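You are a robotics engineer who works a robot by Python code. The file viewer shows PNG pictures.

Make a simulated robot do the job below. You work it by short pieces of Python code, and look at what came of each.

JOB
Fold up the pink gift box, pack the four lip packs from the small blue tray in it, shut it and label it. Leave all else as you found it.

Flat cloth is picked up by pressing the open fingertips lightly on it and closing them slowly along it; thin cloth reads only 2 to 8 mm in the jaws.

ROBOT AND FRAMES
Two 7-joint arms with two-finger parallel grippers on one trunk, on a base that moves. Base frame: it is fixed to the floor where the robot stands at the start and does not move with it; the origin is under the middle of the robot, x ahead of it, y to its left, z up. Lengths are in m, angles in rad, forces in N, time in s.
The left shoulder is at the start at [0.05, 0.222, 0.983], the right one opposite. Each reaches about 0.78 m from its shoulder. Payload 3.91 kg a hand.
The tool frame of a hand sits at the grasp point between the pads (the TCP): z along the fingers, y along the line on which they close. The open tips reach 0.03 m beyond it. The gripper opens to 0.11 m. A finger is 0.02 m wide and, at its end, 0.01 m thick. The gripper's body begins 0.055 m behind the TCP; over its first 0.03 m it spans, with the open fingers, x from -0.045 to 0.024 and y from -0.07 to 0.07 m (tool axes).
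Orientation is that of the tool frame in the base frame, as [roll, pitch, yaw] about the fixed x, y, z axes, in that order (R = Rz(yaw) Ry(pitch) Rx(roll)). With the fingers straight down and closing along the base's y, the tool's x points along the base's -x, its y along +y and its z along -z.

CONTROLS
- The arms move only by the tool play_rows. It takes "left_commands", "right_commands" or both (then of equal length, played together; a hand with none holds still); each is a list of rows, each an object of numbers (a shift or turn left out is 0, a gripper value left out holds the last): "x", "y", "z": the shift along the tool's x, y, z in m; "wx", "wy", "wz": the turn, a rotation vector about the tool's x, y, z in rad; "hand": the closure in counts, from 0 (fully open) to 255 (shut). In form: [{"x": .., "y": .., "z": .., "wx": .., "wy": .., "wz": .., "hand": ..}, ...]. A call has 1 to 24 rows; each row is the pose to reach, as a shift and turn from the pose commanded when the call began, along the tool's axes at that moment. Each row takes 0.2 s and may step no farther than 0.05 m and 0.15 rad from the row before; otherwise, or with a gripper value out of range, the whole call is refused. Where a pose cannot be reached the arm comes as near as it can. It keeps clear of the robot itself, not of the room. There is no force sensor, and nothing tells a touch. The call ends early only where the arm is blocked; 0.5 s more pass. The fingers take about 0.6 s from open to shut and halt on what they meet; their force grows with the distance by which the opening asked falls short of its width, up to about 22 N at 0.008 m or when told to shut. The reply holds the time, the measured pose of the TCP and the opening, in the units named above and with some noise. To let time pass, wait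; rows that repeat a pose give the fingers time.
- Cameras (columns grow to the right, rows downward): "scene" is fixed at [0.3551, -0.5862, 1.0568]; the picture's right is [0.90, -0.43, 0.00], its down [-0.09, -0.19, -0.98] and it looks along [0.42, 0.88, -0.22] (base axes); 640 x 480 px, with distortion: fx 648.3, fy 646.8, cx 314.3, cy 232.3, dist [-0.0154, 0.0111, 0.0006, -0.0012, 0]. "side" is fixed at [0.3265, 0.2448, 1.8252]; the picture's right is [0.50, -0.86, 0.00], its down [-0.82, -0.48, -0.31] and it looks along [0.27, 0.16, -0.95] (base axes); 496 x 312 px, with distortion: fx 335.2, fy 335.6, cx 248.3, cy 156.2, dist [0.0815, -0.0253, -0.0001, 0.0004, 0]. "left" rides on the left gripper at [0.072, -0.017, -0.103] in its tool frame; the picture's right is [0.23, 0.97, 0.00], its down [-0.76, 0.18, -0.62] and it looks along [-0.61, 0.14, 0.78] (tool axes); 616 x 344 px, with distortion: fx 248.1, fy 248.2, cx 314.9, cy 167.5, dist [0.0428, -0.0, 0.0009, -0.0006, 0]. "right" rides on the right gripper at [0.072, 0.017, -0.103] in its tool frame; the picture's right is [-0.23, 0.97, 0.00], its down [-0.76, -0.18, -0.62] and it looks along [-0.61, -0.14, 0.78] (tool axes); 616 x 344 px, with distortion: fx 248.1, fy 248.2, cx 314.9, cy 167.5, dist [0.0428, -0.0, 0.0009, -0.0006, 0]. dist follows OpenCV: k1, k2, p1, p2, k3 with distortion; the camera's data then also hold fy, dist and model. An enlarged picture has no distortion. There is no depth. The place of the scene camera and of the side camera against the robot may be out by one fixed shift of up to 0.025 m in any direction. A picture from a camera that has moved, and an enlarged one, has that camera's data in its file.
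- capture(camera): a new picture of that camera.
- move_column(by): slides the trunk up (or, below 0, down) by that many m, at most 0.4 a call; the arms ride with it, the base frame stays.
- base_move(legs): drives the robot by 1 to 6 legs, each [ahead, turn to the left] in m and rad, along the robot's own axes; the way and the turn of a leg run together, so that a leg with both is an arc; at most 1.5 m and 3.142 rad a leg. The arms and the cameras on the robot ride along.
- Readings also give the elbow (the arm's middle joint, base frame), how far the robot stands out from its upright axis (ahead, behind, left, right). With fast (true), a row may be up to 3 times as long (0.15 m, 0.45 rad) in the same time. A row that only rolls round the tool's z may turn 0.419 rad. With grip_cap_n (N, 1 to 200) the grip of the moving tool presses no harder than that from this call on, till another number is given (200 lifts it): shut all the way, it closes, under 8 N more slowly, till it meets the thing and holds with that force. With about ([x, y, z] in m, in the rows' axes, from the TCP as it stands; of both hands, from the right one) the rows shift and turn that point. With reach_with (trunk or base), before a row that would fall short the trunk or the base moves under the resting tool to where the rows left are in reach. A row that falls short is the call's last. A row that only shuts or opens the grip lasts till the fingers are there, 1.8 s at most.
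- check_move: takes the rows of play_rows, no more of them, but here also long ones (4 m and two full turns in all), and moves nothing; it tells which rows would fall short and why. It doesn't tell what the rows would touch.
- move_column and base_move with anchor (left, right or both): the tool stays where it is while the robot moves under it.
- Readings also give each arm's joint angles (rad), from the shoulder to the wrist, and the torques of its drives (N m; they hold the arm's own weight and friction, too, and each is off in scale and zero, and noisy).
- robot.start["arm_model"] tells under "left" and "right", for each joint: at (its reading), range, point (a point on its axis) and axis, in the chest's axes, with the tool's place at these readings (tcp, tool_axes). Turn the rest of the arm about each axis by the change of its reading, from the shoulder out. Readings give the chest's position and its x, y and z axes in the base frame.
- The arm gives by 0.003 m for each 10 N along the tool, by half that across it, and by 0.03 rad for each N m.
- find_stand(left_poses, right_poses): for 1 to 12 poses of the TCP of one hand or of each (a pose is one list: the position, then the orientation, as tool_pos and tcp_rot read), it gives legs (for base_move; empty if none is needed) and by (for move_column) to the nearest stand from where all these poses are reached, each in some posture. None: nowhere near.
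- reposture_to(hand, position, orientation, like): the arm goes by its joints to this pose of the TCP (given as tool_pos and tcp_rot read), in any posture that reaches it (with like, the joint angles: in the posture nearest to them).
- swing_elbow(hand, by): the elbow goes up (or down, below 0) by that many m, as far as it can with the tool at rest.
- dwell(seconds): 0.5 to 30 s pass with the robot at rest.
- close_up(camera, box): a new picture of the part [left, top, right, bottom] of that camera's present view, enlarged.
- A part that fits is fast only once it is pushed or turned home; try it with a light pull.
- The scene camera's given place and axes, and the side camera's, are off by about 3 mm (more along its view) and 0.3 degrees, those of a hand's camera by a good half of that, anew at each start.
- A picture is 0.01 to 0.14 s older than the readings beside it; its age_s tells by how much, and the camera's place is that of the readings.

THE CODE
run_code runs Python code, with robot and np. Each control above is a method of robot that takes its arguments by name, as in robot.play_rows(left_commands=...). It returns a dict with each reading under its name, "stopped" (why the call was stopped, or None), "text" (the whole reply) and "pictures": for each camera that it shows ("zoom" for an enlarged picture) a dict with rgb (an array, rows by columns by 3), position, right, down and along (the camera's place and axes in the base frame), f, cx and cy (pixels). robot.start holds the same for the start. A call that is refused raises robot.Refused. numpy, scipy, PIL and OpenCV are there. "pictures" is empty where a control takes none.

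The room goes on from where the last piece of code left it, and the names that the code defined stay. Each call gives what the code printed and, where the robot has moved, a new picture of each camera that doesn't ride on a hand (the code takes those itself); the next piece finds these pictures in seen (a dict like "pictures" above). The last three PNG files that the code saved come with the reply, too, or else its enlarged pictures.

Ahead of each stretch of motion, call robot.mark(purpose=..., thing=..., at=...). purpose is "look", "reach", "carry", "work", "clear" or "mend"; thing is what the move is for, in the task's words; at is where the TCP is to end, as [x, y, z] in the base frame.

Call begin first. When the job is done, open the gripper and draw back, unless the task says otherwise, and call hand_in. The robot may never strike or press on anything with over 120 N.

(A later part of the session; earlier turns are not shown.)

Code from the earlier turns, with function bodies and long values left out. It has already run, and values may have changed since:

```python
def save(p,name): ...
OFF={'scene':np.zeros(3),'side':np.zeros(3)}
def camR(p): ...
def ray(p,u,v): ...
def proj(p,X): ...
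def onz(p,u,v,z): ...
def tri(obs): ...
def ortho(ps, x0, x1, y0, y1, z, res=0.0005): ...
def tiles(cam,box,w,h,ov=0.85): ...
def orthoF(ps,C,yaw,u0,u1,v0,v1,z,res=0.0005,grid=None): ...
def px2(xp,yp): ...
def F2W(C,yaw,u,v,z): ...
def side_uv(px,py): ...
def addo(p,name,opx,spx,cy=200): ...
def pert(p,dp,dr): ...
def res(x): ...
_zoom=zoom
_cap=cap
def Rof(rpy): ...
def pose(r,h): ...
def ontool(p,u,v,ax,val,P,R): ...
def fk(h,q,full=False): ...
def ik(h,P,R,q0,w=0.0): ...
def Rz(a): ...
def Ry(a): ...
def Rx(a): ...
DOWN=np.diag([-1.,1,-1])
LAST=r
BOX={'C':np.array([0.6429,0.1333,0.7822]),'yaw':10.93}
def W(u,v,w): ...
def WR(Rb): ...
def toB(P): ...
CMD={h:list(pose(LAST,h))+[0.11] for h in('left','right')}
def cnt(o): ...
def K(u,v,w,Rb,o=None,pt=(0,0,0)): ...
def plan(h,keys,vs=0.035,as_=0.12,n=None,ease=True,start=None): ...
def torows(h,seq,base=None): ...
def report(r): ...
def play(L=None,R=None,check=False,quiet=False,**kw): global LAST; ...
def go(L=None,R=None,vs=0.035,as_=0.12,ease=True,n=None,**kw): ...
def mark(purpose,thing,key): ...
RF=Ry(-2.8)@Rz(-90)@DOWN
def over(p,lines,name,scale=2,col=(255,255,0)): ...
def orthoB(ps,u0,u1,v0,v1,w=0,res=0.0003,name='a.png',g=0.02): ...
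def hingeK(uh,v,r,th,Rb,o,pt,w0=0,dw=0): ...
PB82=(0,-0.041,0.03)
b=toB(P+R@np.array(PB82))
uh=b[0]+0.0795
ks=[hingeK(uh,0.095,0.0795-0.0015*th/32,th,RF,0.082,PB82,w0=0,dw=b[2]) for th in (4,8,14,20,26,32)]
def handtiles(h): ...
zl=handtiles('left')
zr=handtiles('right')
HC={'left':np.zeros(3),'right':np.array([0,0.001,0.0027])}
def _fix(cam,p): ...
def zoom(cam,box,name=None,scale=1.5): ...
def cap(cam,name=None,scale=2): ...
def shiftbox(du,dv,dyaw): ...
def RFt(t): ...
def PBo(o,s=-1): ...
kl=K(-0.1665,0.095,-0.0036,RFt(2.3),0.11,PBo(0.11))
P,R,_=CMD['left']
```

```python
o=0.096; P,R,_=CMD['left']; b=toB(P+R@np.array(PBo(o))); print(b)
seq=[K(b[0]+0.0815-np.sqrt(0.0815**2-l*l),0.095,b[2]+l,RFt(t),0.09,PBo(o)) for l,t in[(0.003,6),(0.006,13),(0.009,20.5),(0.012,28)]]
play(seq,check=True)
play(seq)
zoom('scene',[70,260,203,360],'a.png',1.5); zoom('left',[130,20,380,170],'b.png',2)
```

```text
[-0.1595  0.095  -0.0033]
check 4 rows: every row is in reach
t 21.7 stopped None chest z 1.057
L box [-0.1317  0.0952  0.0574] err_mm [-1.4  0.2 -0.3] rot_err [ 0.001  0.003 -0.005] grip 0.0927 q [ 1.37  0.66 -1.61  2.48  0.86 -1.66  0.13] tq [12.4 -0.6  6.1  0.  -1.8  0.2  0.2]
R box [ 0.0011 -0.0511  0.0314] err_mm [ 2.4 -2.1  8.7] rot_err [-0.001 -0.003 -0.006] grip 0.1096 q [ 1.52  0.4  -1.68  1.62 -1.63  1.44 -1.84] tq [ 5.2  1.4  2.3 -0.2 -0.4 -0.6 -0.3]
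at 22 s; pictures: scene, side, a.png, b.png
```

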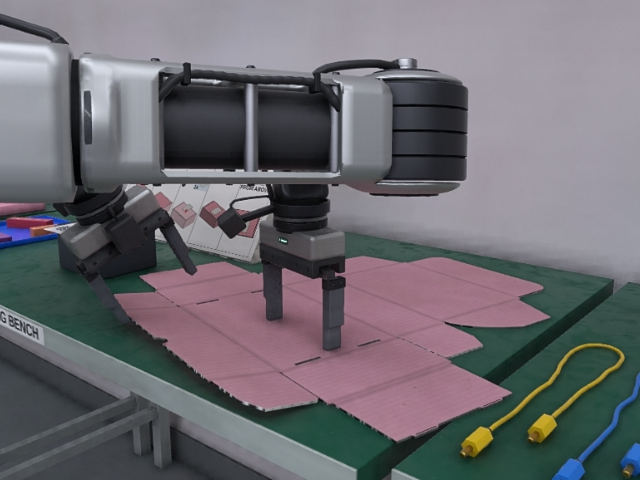

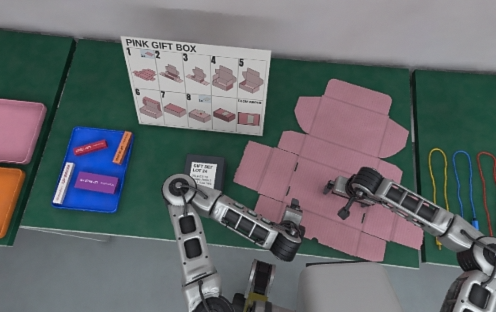

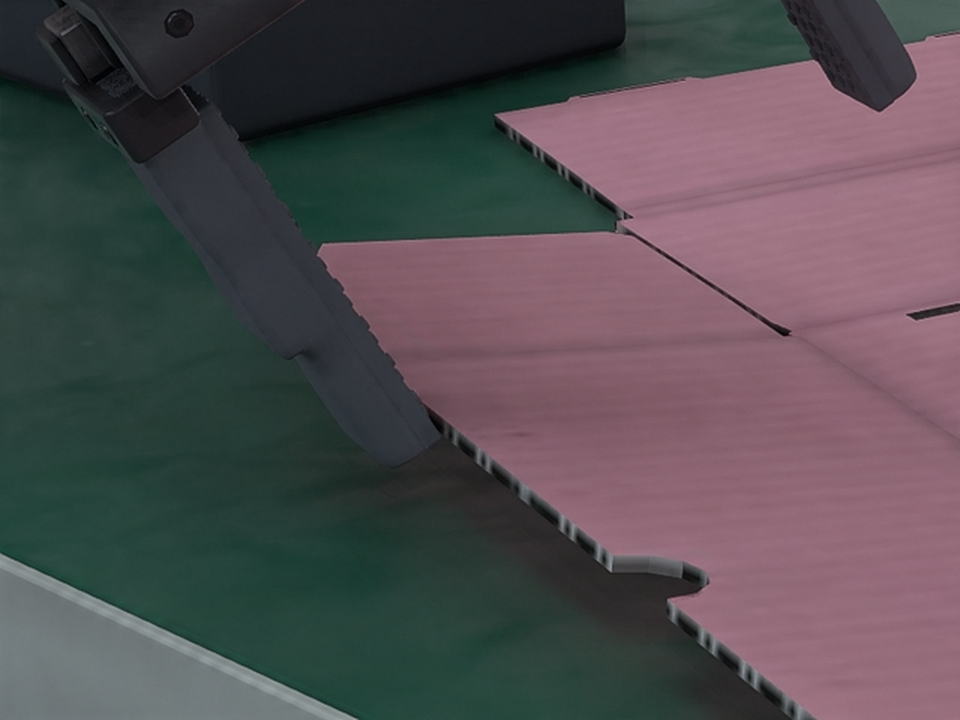

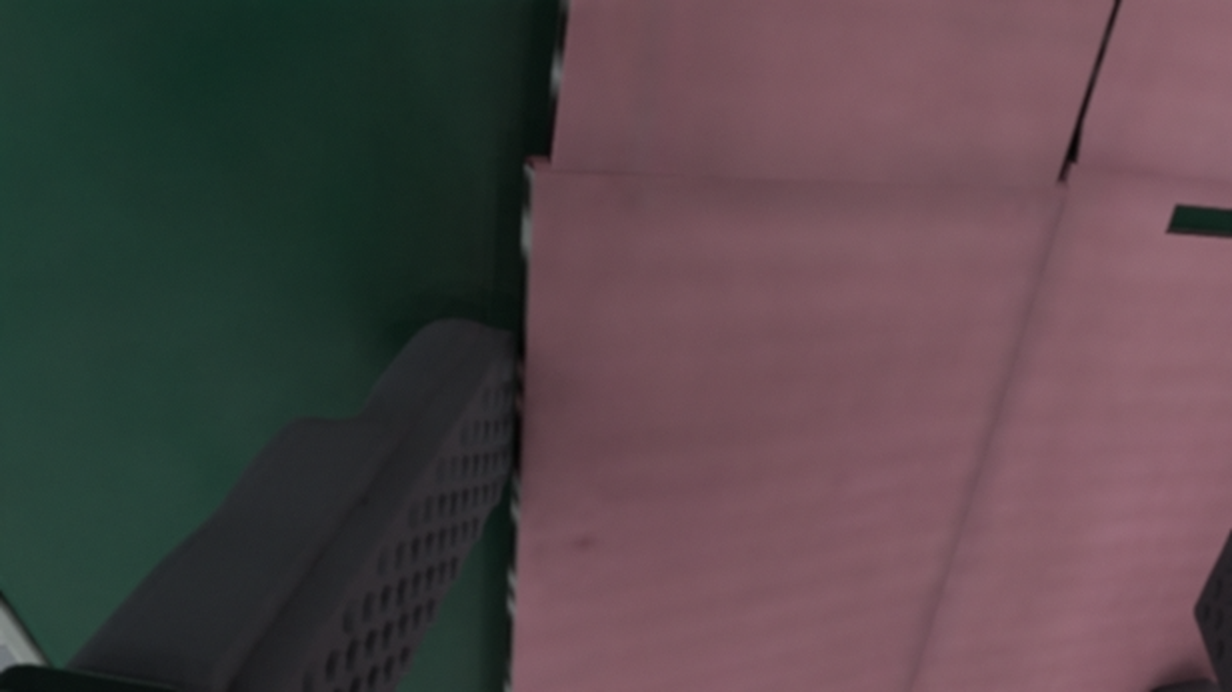

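```python
o=0.09
ks=[hingeK(-0.081,0.095,r,th,RFt(t),o,PBo(o)) for th,r,t in[(20,0.077,27),(35,0.072,25),(55,0.066,22),(75,0.063,18),(95,0.062,15),(112,0.062,12)]]
mark('work','front wall of the pink gift box',ks[-1])
go(ks,vs=0.015,check=True)
go(ks,vs=0.015)
zoom('scene',[100,200,380,410],'a.png',1.5)
```

```text
check 11 rows: every row is in reach
t 24.2 stopped None chest z 1.0626
L box [-0.0201  0.0934  0.0967] err_mm [-0.1 -1.6  0.5] rot_err [ 0.002 -0.001  0.001] grip 0.0895 q [ 1.46  0.56 -1.44  1.89  1.31 -1.61 -0.34] tq [14.6  0.1  6.   0.3 -0.4  0.1  0.1]
R box [ 0.0011 -0.0511  0.0314] err_mm [ 2.4 -2.1  8.7] rot_err [-0.001 -0.003 -0.006] grip 0.1096 q [ 1.51  0.4  -1.69  1.61 -1.64  1.43 -1.84] tq [ 5.   0.9  1.8 -0.7 -0.4 -0.6 -0.4]
at 24 s; pictures: scene, side, a.png
```

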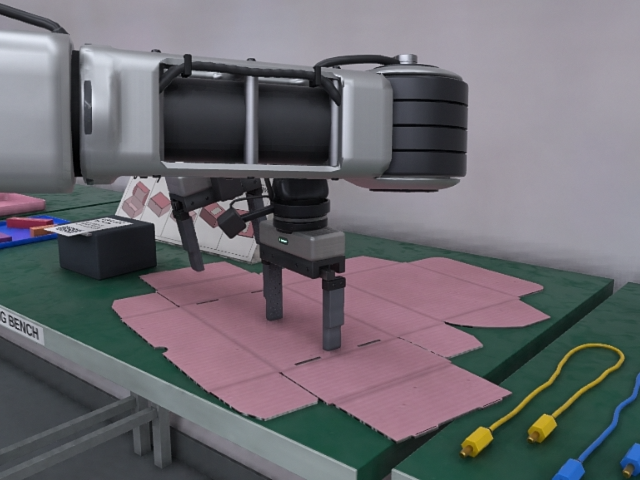

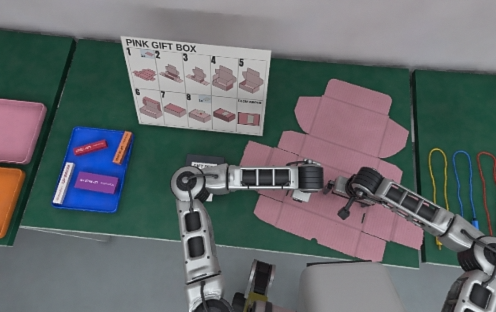

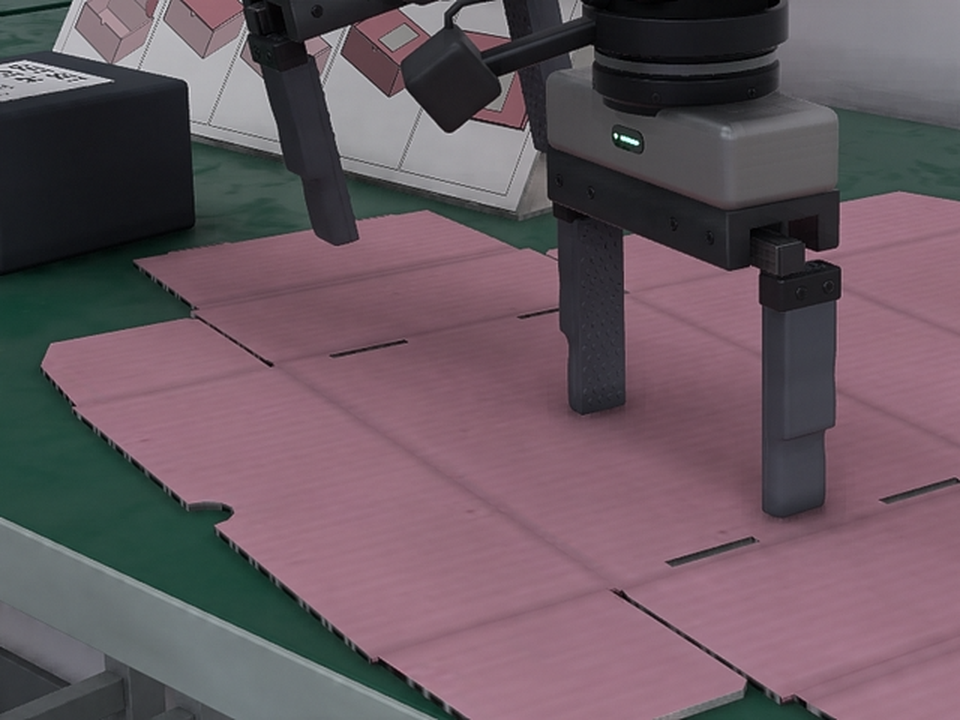

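```python
kl=K(-0.1655,0.095,-0.0036,RFt(2.3),0.11,PBo(0.11))
mark('mend','front wall of the pink gift box',kl)
go([K(-0.14,0.095,0.045,RFt(5),0.11,PBo(0.11)),K(-0.167,0.095,0.012,RFt(2.3),0.11,PBo(0.11)),kl+(0.006,)],vs=0.025,grip_cap_n=200)
zl=handtiles('left'); orthoB(zl,-0.19,0.0,0.04,0.20,name='b.png',res=0.0002)
P,R,_=CMD['left']
play([(P,R,0.088)]*2,grip_cap_n=3)
zoom('scene',[90,290,170,350],'a.png',1.5)
def actual(h,pt=None,s=-1):
    P,R=pose(LAST,h); o=LAST[h+'_grip_width']; return toB(P+R@np.array(pt if pt is not None else PBo(o,s)))
print(actual('left'))
```

```text
t 26.1 stopped None chest z 1.0612
L box [-0.1123  0.0935  0.0291] err_mm [-0.6 -1.5  0.5] rot_err [0.002 0.003 0.002] grip 0.1100 q [ 1.33  0.62 -1.52  2.11  1.32 -1.59 -0.18] tq [11.2  0.6  5.2  0.2 -0.6  0.1  0. ]
R box [ 0.0011 -0.0511  0.0314] err_mm [ 2.4 -2.1  8.7] rot_err [-0.001 -0.004 -0.006] grip 0.1096 q [ 1.51  0.4  -1.68  1.61 -1.63  1.44 -1.84] tq [ 5.1  0.6  2.4 -1.1 -0.3 -0.5 -0.3]
t 31.5 stopped None chest z 1.0612
L box [-0.1137  0.0937  0.029 ] err_mm [-2.  -1.3  0.4] rot_err [ 0.001  0.01  -0.001] grip 0.0940 q [ 1.32  0.62 -1.52  2.11  1.32 -1.59 -0.18] tq [13.   0.5  5.8 -0.2 -1.3  0.2  0.1]
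R box [ 0.0011 -0.051   0.0314] err_mm [ 2.4 -2.   8.7] rot_err [-0.001 -0.004 -0.006] grip 0.1096 q [ 1.51  0.4  -1.68  1.61 -1.64  1.44 -1.84] tq [ 5.1  1.2  2.2 -0.9 -0.3 -0.4 -0.2]
[-0.1598  0.0938 -0.0024]
at 32 s; pictures: scene, side, b.png, a.png
```

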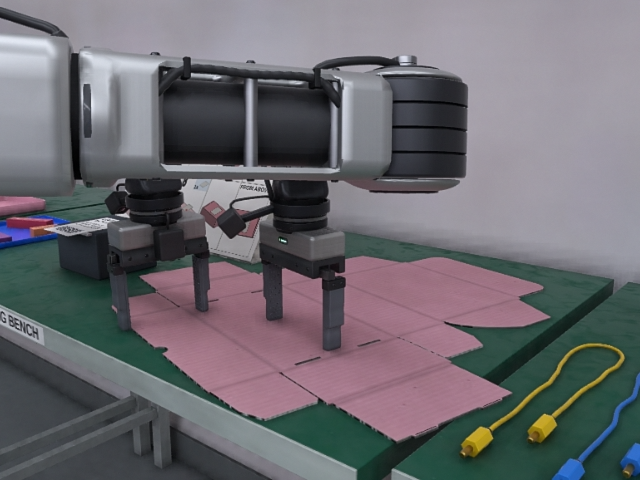

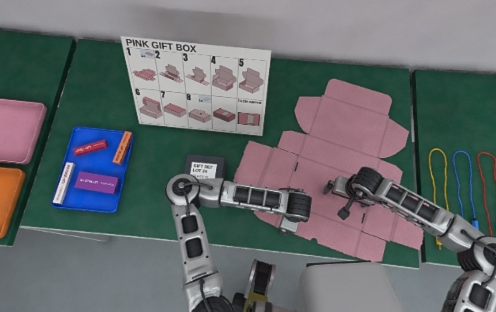

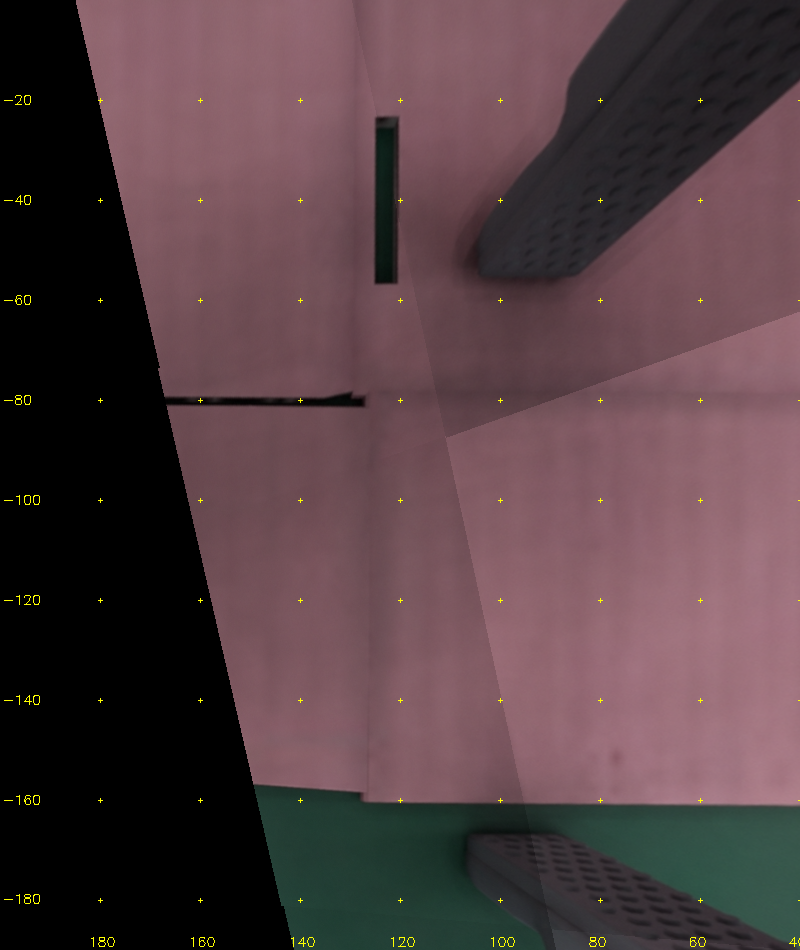

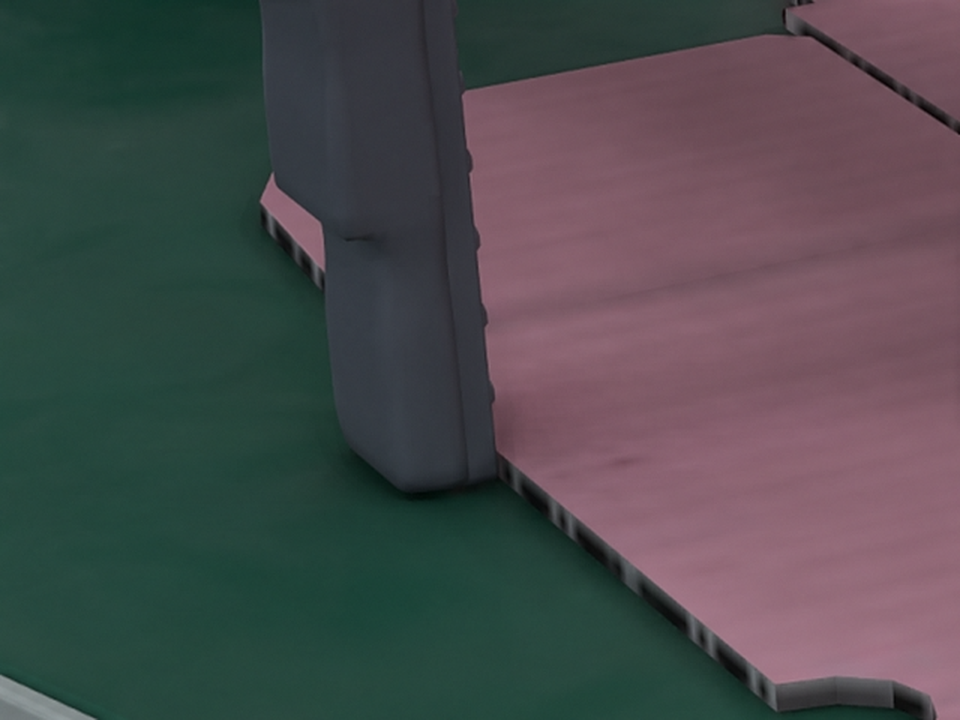

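```python
o=0.094; P,R,_=CMD['left']; b=toB(P+R@np.array(PBo(o))); print(b)
seq=[K(b[0]+0.0815-np.sqrt(0.0815**2-l*l)+x,0.095,b[2]+l,RFt(t),0.088,PBo(o)) for l,t,x in[(0.003,6,0),(0.0065,13,0.0005),(0.010,20.5,0.0015),(0.014,26,0.003),(0.019,27,0.005)]]
play(seq); print(actual('left'))
zoom('scene',[70,260,203,360],'a.png',1.5)
```

```text
[-0.1575  0.095  -0.0033]
t 32.9 stopped None chest z 1.0612
L box [-0.1226  0.0948  0.0645] err_mm [-0.6 -0.2  0.7] rot_err [ 0.002 -0.002  0.001] grip 0.0889 q [ 1.36  0.66 -1.58  2.44  0.89 -1.66  0.09] tq [10.9 -0.2  5.   0.6 -0.5 -0.   0.1]
R box [ 0.0014 -0.051   0.0314] err_mm [ 2.7 -2.   8.7] rot_err [-0.001 -0.004 -0.006] grip 0.1096 q [ 1.51  0.4  -1.68  1.61 -1.64  1.44 -1.84] tq [ 5.2  1.2  2.  -0.7 -0.3 -0.4 -0.3]
[-0.1484  0.0948  0.0175]
at 33 s; pictures: scene, side, a.png
```

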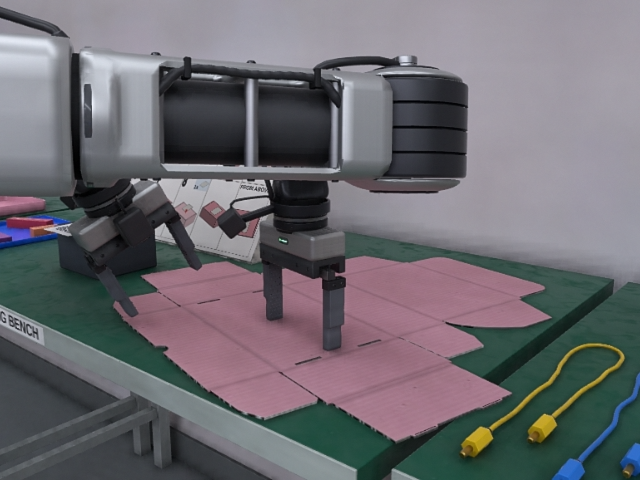

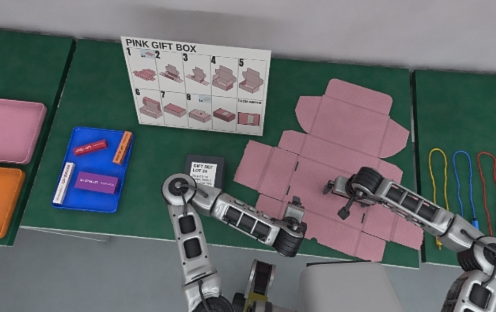

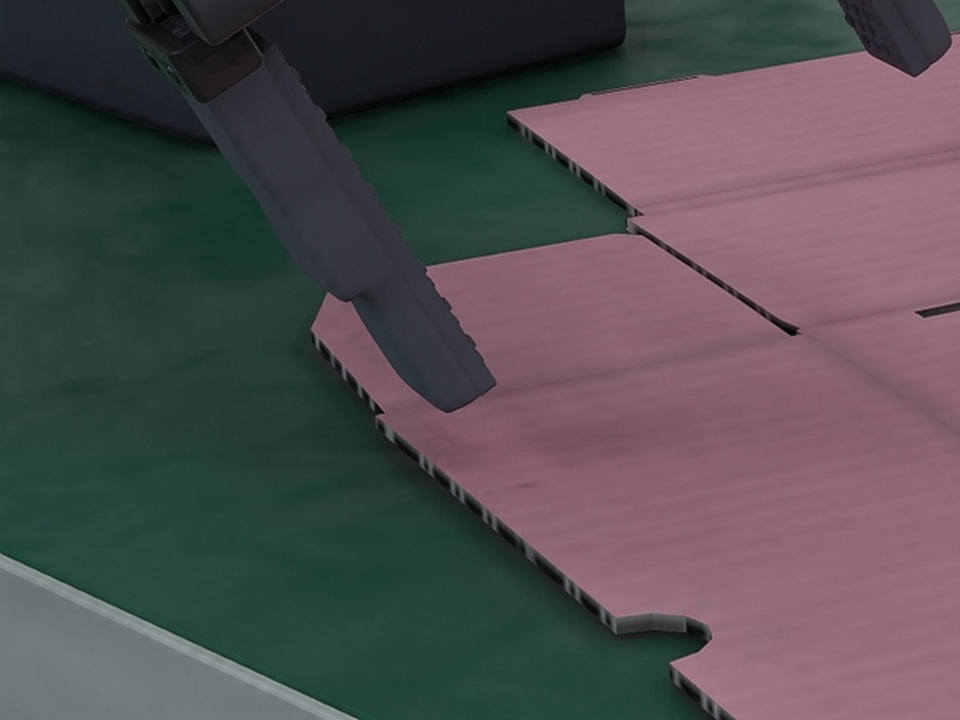

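```python
def force(h,q,dt,pt,sig=(0.7,0.5,0.5,0.4,0.12,0.12,0.1)):
    P,R,pts,axs=fk(h,np.array(q),True); X=P+R@np.array(pt)
    J=np.array([np.cross(a,X-p) for a,p in zip(axs,pts)]); s=np.array(sig)
    F=np.linalg.lstsq(J/s[:,None],np.array(dt)/s,rcond=None)[0]; C=np.linalg.inv((J/s[:,None]).T@(J/s[:,None]))
    M=Rz(BOX['yaw']).T@np.array(LAST['chest axes']).T
    return (M@F).round(1),np.sqrt(np.diag(M@C@M.T)).round(1)
print('flat push',force('left',[1.33,0.63,-1.52,2.15,1.31,-1.6,-0.13],[2.2,0.3,0.7,-1.0,-1.0,0.1,0],(0,-0.041,0.03)))
print('flat push',force('left',[1.32,0.62,-1.52,2.11,1.32,-1.59,-0.18],[1.8,-0.1,0.6,-0.4,-0.7,0.1,0.1],(0,-0.047,0.03)))
print('10 deg',force('left',[1.37,0.66,-1.61,2.48,0.86,-1.66,0.13],[1.5,-0.4,1.1,-0.6,-1.3,0.2,0.1],(0,-0.046,0.03)))
print('right hold',force('right',[1.51,0.4,-1.68,1.61,-1.64,1.44,-1.84],np.array([5.1,1.0,2.2,-0.8,-0.4,-0.5,-0.3])-[10.1,1.4,5.8,-0.4,-0.2,-0.1,-0.1],(0,0,0.03)))
zs=zoom('scene',[330,420,410,480],'a.png',1.5)
zt=zoom('side',[385,235,465,285],'b.png',2)
zoom('scene',[560,250,640,310],'c.png',1.5)
```

```text
flat push (array([4.6, 0.2, 0.9]), array([0.5, 0.5, 1.5]))
flat push (array([ 3.2, -0.1,  1.2]), array([0.5, 0.5, 1.5]))
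10 deg (array([ 4.8, -1.8,  1.9]), array([0.7, 0.5, 1.7]))
right hold (array([  1.4,   1.6, -13.5]), array([0.5, 0.5, 1.2]))
at 33 s; pictures: a.png, b.png, c.png
```

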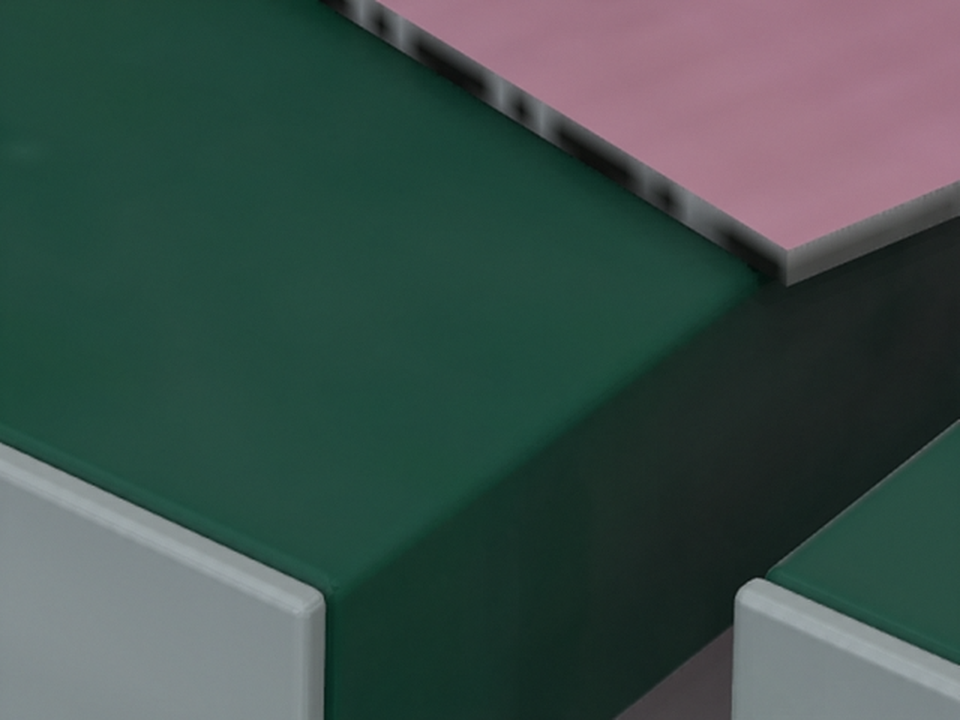

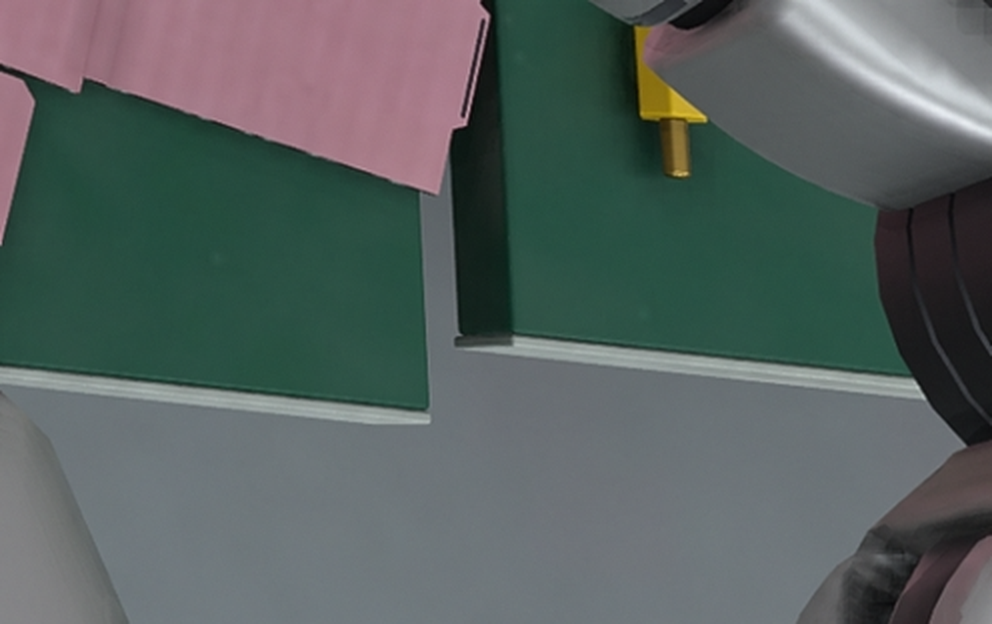

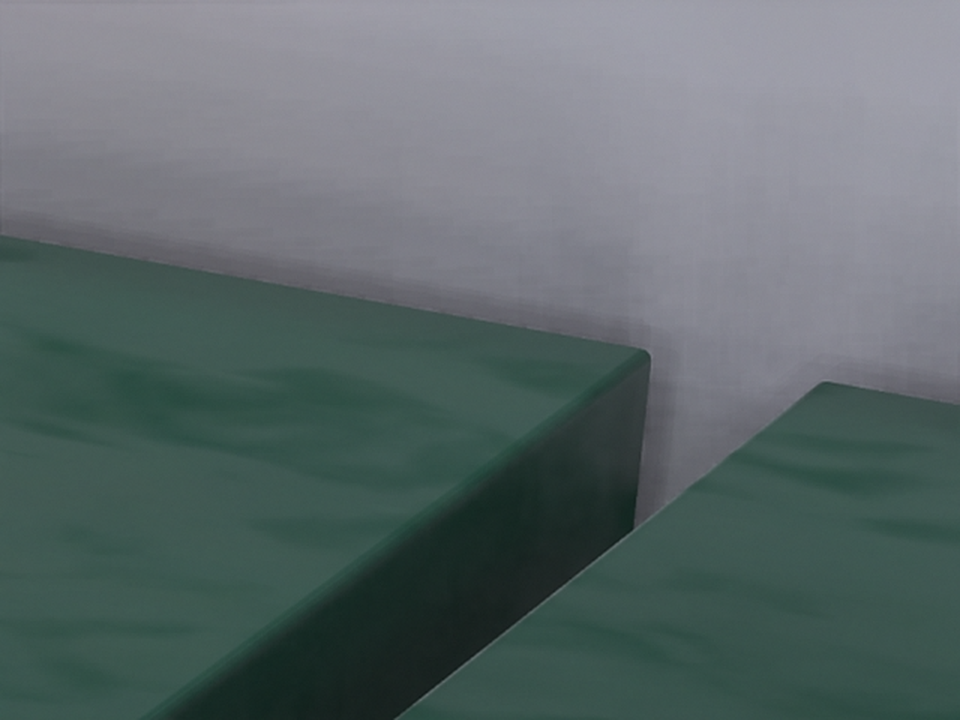

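```python
zl=handtiles('left'); 
shiftbox(0.002,0.0,-0.55)
P,R,_=CMD['right']
kl=K(-0.166,0.095,-0.0045,RFt(2.2),0.11,PBo(0.11))
mark('mend','front wall of the pink gift box',kl)
go([K(-0.168,0.095,0.010,RFt(8),0.11,PBo(0.11)),K(-0.1665,0.095,0.003,RFt(2.2),0.11,PBo(0.11)),kl+(0.006,)],[(P-[0,0,0.004],R,None)],vs=0.02,grip_cap_n=200)
P,R,_=CMD['left']
play([(P,R,0.075)],grip_cap_n=3)
zoom('scene',[90,290,170,350],'a.png',1.5); print(actual('left'))
```

```text
t 34.3 stopped None chest z 1.0626
L box [-0.1121  0.0951  0.0301] err_mm [0.1 0.1 2.5] rot_err [-0.002 -0.001  0.003] grip 0.1098 q [ 1.33  0.63 -1.53  2.1   1.31 -1.57 -0.19] tq [10.8  0.2  4.8  0.3 -0.4  0.   0. ]
R box [-0.0002 -0.051   0.0314] err_mm [ 2.6 -1.9 12.7] rot_err [ 0.001 -0.008 -0.005] grip 0.1096 q [ 1.51  0.4  -1.69  1.61 -1.64  1.43 -1.84] tq [ 1.9  0.9  0.  -0.1 -0.1 -0.4 -0.3]
t 39.5 stopped None chest z 1.0625
L box [-0.1149  0.0938  0.0289] err_mm [-2.7 -1.2  1.3] rot_err [-0.006  0.008 -0.004] grip 0.0938 q [ 1.32  0.63 -1.53  2.1   1.32 -1.57 -0.2 ] tq [13.1  0.8  5.6 -0.4 -1.6  0.1  0. ]
R box [-0.0002 -0.051   0.0314] err_mm [ 2.6 -1.9 12.7] rot_err [ 0.001 -0.01  -0.005] grip 0.1096 q [ 1.51  0.4  -1.69  1.61 -1.64  1.43 -1.84] tq [ 2.2  1.  -0.   0.3 -0.  -0.3 -0.3]
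[-0.1608  0.0938 -0.0025]
at 40 s; pictures: scene, side, a.png
```

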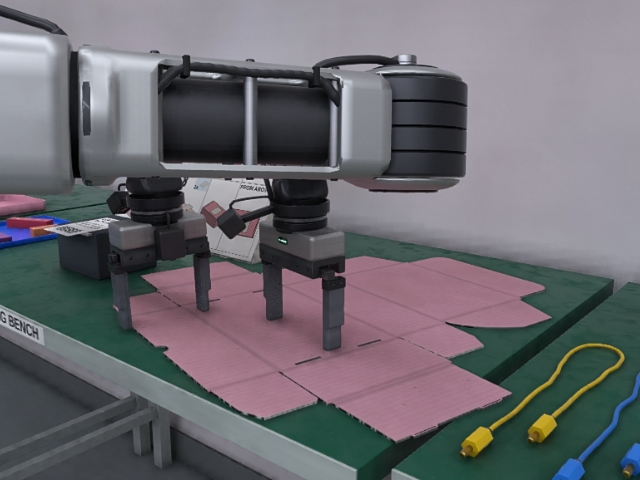

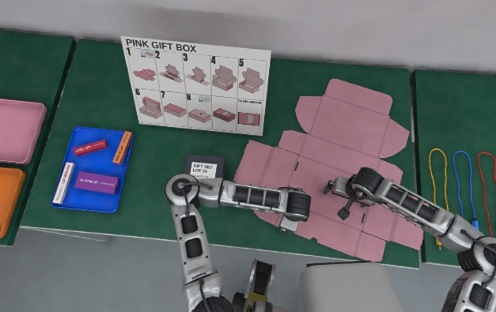

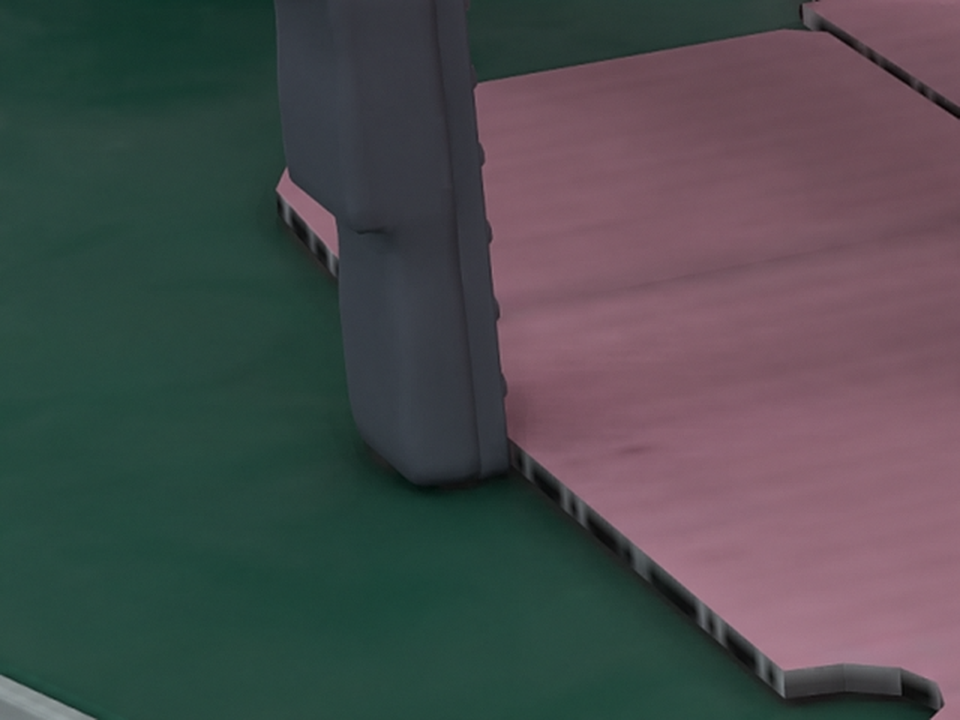

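```python
o=0.094; P,R,_=CMD['left']; b=toB(P+R@np.array(PBo(o))); print(b)
seq=[K(b[0]+0.0815-np.sqrt(0.0815**2-l*l),0.095,-0.003+l,RFt(t),0.075,PBo(o)) for l,t in[(0.001,3),(0.0035,8),(0.006,14.5),(0.009,21),(0.012,26),(0.014,28)]]
play(seq); print(actual('left'))
zoom('scene',[85,280,165,340],'a.png',1.5)
```

```text
[-0.158   0.095  -0.0042]
t 43.5 stopped None chest z 1.0625
L box [-0.1331  0.095   0.0606] err_mm [-3.8 -0.   1. ] rot_err [-0.003  0.009 -0.003] grip 0.0905 q [ 1.35  0.67 -1.6   2.47  0.85 -1.66  0.1 ] tq [13.   1.2  6.3 -0.6 -2.4 -0.1  0. ]
R box [-0.0001 -0.051   0.0314] err_mm [ 2.7 -1.9 12.7] rot_err [ 0.001 -0.008 -0.005] grip 0.1095 q [ 1.51  0.4  -1.69  1.61 -1.64  1.43 -1.84] tq [ 2.3  1.5  0.2  0.4 -0.1 -0.4 -0.3]
[-0.1594  0.0949  0.0131]
at 44 s; pictures: scene, side, a.png
```

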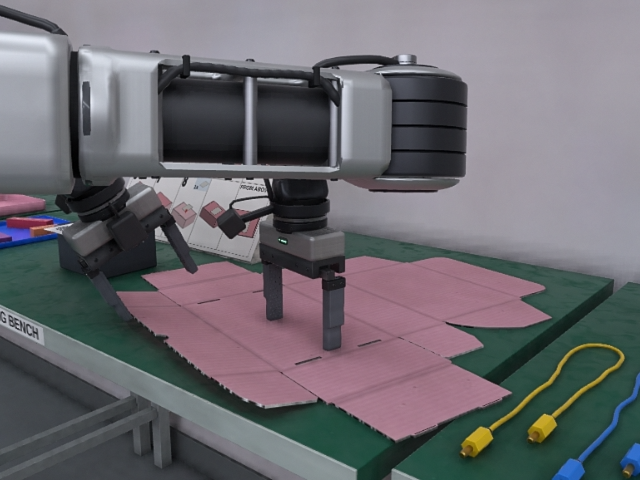

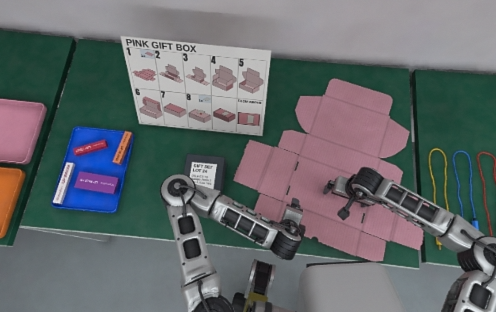

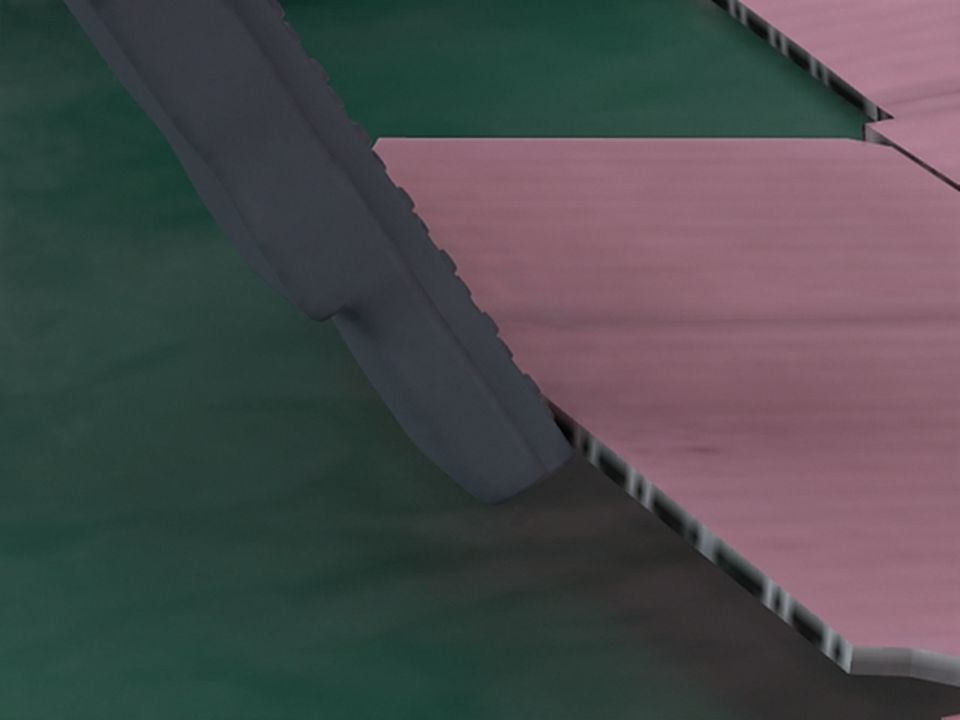

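```python
o=0.0905; P,R,_=CMD['left']; b=toB(P+R@np.array(PBo(o))); r0=np.hypot(b[0]+0.081,b[2]); th0=np.degrees(np.arctan2(b[2],-(b[0]+0.081))); print(b,r0,th0)
seq=[hingeK(-0.081,0.095,r0-d,th,RFt(28),0.075,PBo(o)) for th,d in[(12,0.0004),(16,0.001),(21,0.002),(27,0.003),(33,0.004),(39,0.005),(44,0.006)]]
mark('work','front wall of the pink gift box',seq[-1])
play(seq); print(actual('left'))
zoom('scene',[90,220,330,400],'a.png',1.5)
```

```text
[-0.1552  0.095   0.0118] 0.07518447512556824 9.046399011346782
t 45.8 stopped None chest z 1.0624
L box [-0.1075  0.0948  0.0972] err_mm [-2.6 -0.2  1.4] rot_err [-0.002  0.011 -0.002] grip 0.0902 q [ 1.43  0.67 -1.5   2.4   1.01 -1.66  0.02] tq [13.   0.1  5.8 -1.1 -2.4  0.   0.2]
R box [ 0.0001 -0.0509  0.0314] err_mm [ 2.9 -1.9 12.7] rot_err [ 0.001 -0.01  -0.007] grip 0.1095 q [ 1.51  0.4  -1.69  1.61 -1.64  1.43 -1.84] tq [ 2.6  0.8 -0.2 -0.4  0.1 -0.3 -0.4]
[-0.1338  0.0948  0.0498]
at 46 s; pictures: scene, side, a.png
```

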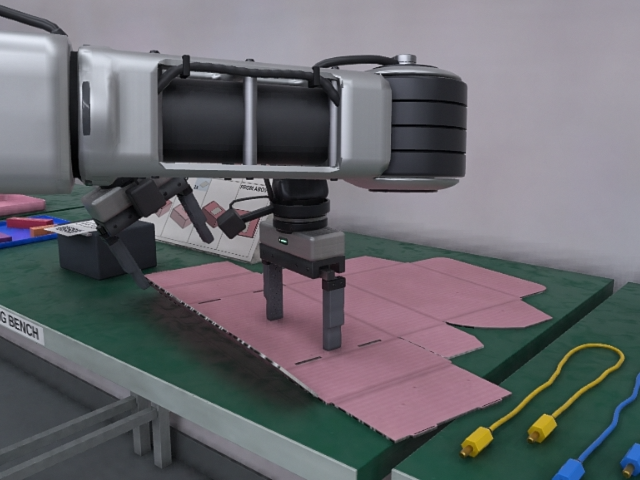

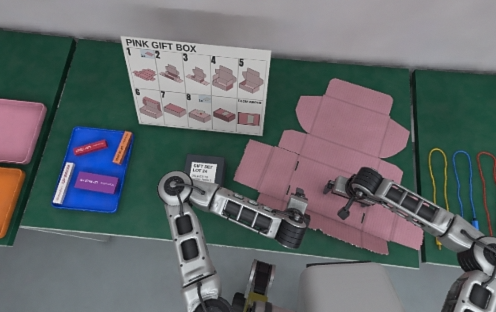

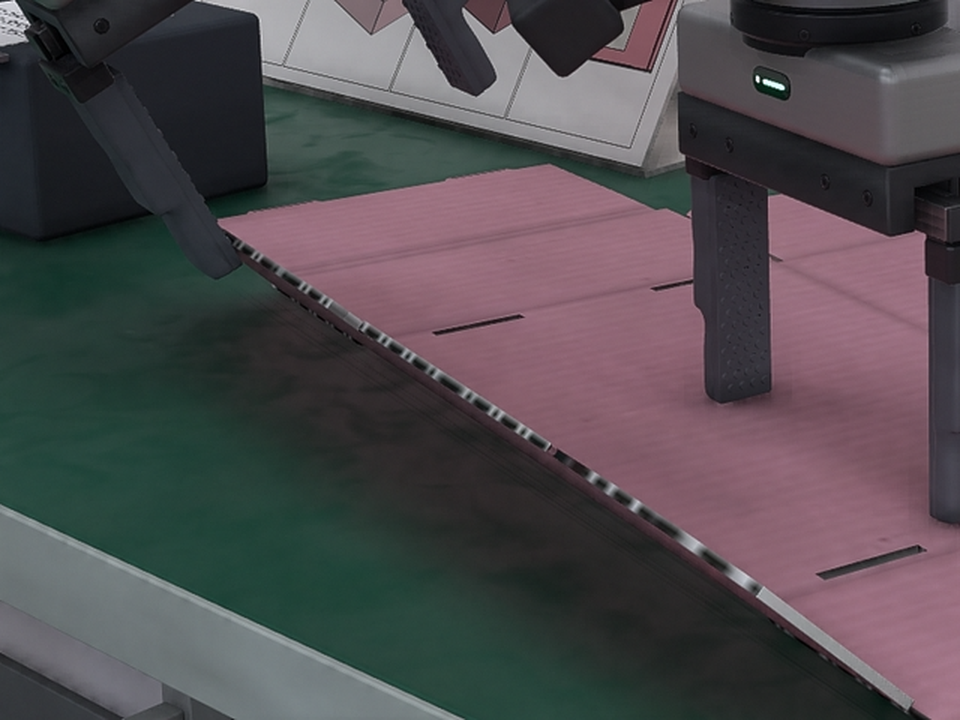

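```python
print(force('left',LAST['left_joint angles'],np.array(LAST['left_joint torques'])-[11.3,-0.1,5.1,0.4,-0.5,0,0.1],PBo(0.09)))
o=0.09; P,R,_=CMD['right']
ks=[hingeK(-0.081,0.095,r,th,RFt(t),o,PBo(o)) for th,r,t in[(55,0.069,27),(70,0.069,22),(88,0.069,16)]]
go(ks,[(P-[0,0,0.003],R,None)],vs=0.010,grip_cap_n=200); print(actual('left'))
print(force('left',LAST['left_joint angles'],np.array(LAST['left_joint torques'])-[12.3,0,5.4,0.3,-0.45,0.05,0.1],PBo(0.09)))
zoom('scene',[90,200,370,410],'a.png',1.5)
```

```text
(array([ 8.6, -0.6, -0.7]), array([0.7, 0.5, 1.7]))
t 50.0 stopped None chest z 1.0638
L box [-0.0489  0.0935  0.1115] err_mm [-0.5 -1.5  1.3] rot_err [-0.002  0.007 -0.   ] grip 0.0905 q [ 1.48  0.6  -1.42  2.05  1.28 -1.62 -0.25] tq [13.9  0.4  6.5 -0.6 -1.4  0.3  0.1]
R box [ 0.0005 -0.0493  0.0295] err_mm [ 3.3 -0.2 13.8] rot_err [ 0.001 -0.008 -0.007] grip 0.1095 q [ 1.51  0.4  -1.69  1.61 -1.64  1.43 -1.84] tq [ 1.   0.4 -0.9 -0.1 -0.3 -1.2 -0.4]
[-0.0844  0.0934  0.0704]
(array([ 4.3, -0.2,  2. ]), array([0.5, 0.5, 1.4]))
at 50 s; pictures: scene, side, a.png
```

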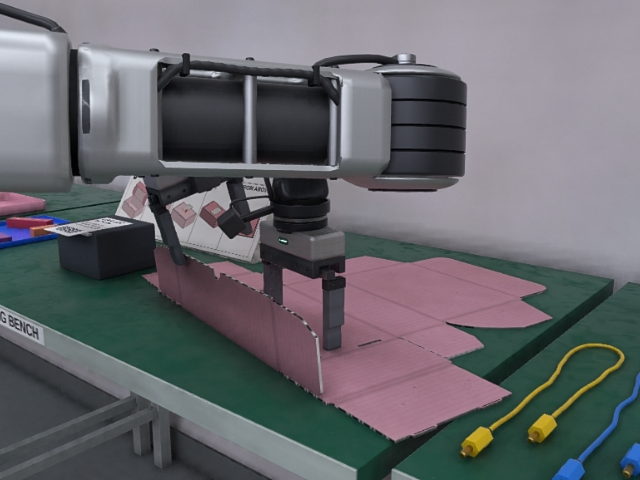

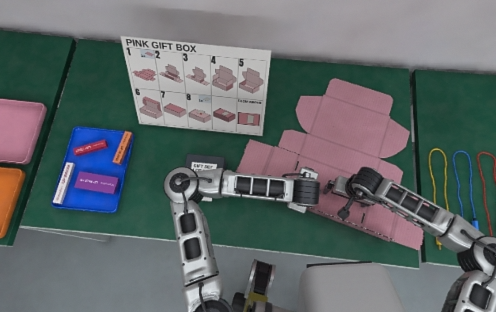

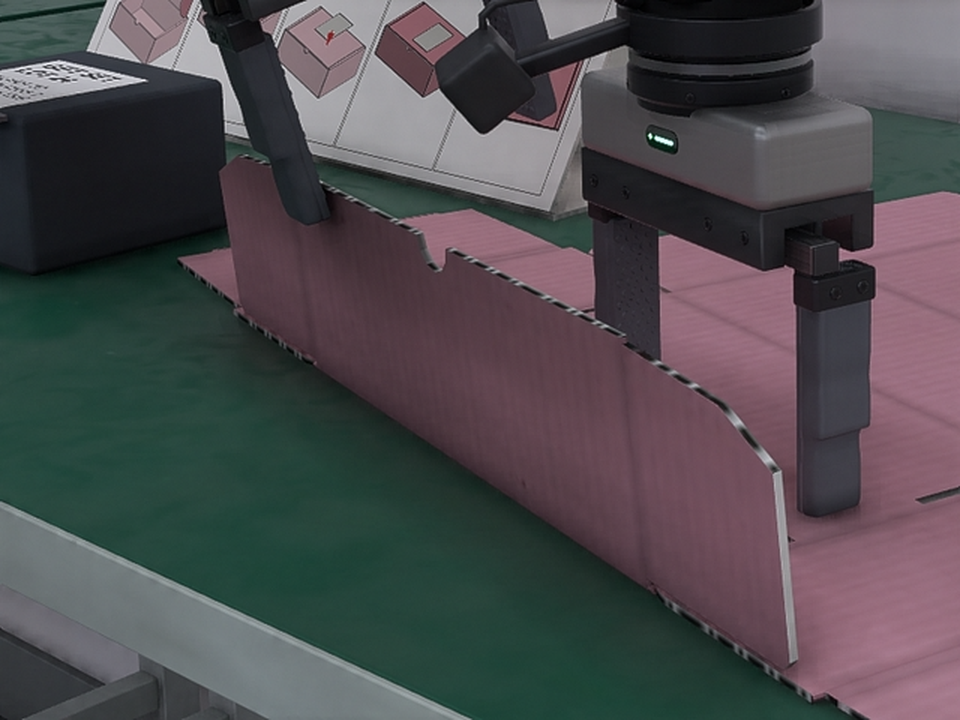

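```python
ks=[hingeK(-0.081,0.095,r,th,RFt(t),o,PBo(o)) for th,r,t in[(104,0.069,14),(119,0.069,12)]]
go(ks,vs=0.012,quiet=True); print(actual('left'))
print(force('left',LAST['left_joint angles'],np.array(LAST['left_joint torques'])-[13.8,0,5.8,0.3,-0.4,0.1,0.1],PBo(0.09)))
pA=zoom('scene',[90,200,370,410],'a.png',1.5)
ks=[hingeK(-0.081,0.095,r,th,RFt(t),o,PBo(o)) for th,r,t in[(100,0.075,10),(80,0.09,6)]]
mark('clear','front wall of the pink gift box',ks[-1])
go(ks,vs=0.015)
pB=zoom('scene',[90,200,370,410],'b.png',1.5)
```

```text
[-0.051   0.0939  0.0643]
(array([ 2.2,  0.1, -2.4]), array([0.5, 0.5, 1.3]))
t 53.2 stopped None chest z 1.0638
L box [-0.0553  0.0927  0.1251] err_mm [-0.3 -2.3  1.9] rot_err [ 0.004 -0.007  0.004] grip 0.0900 q [ 1.49  0.56 -1.37  1.94  1.46 -1.71 -0.31] tq [13.2 -0.4  5.7 -0.3 -0.3  0.1  0.1]
R box [ 0.0005 -0.0493  0.0295] err_mm [ 3.3 -0.2 13.8] rot_err [ 0.001 -0.006 -0.007] grip 0.1095 q [ 1.51  0.4  -1.69  1.61 -1.64  1.43 -1.84] tq [ 1.2 -0.3 -1.  -0.5 -0.3 -1.  -0.4]
at 53 s; pictures: scene, side, a.png, b.png
```

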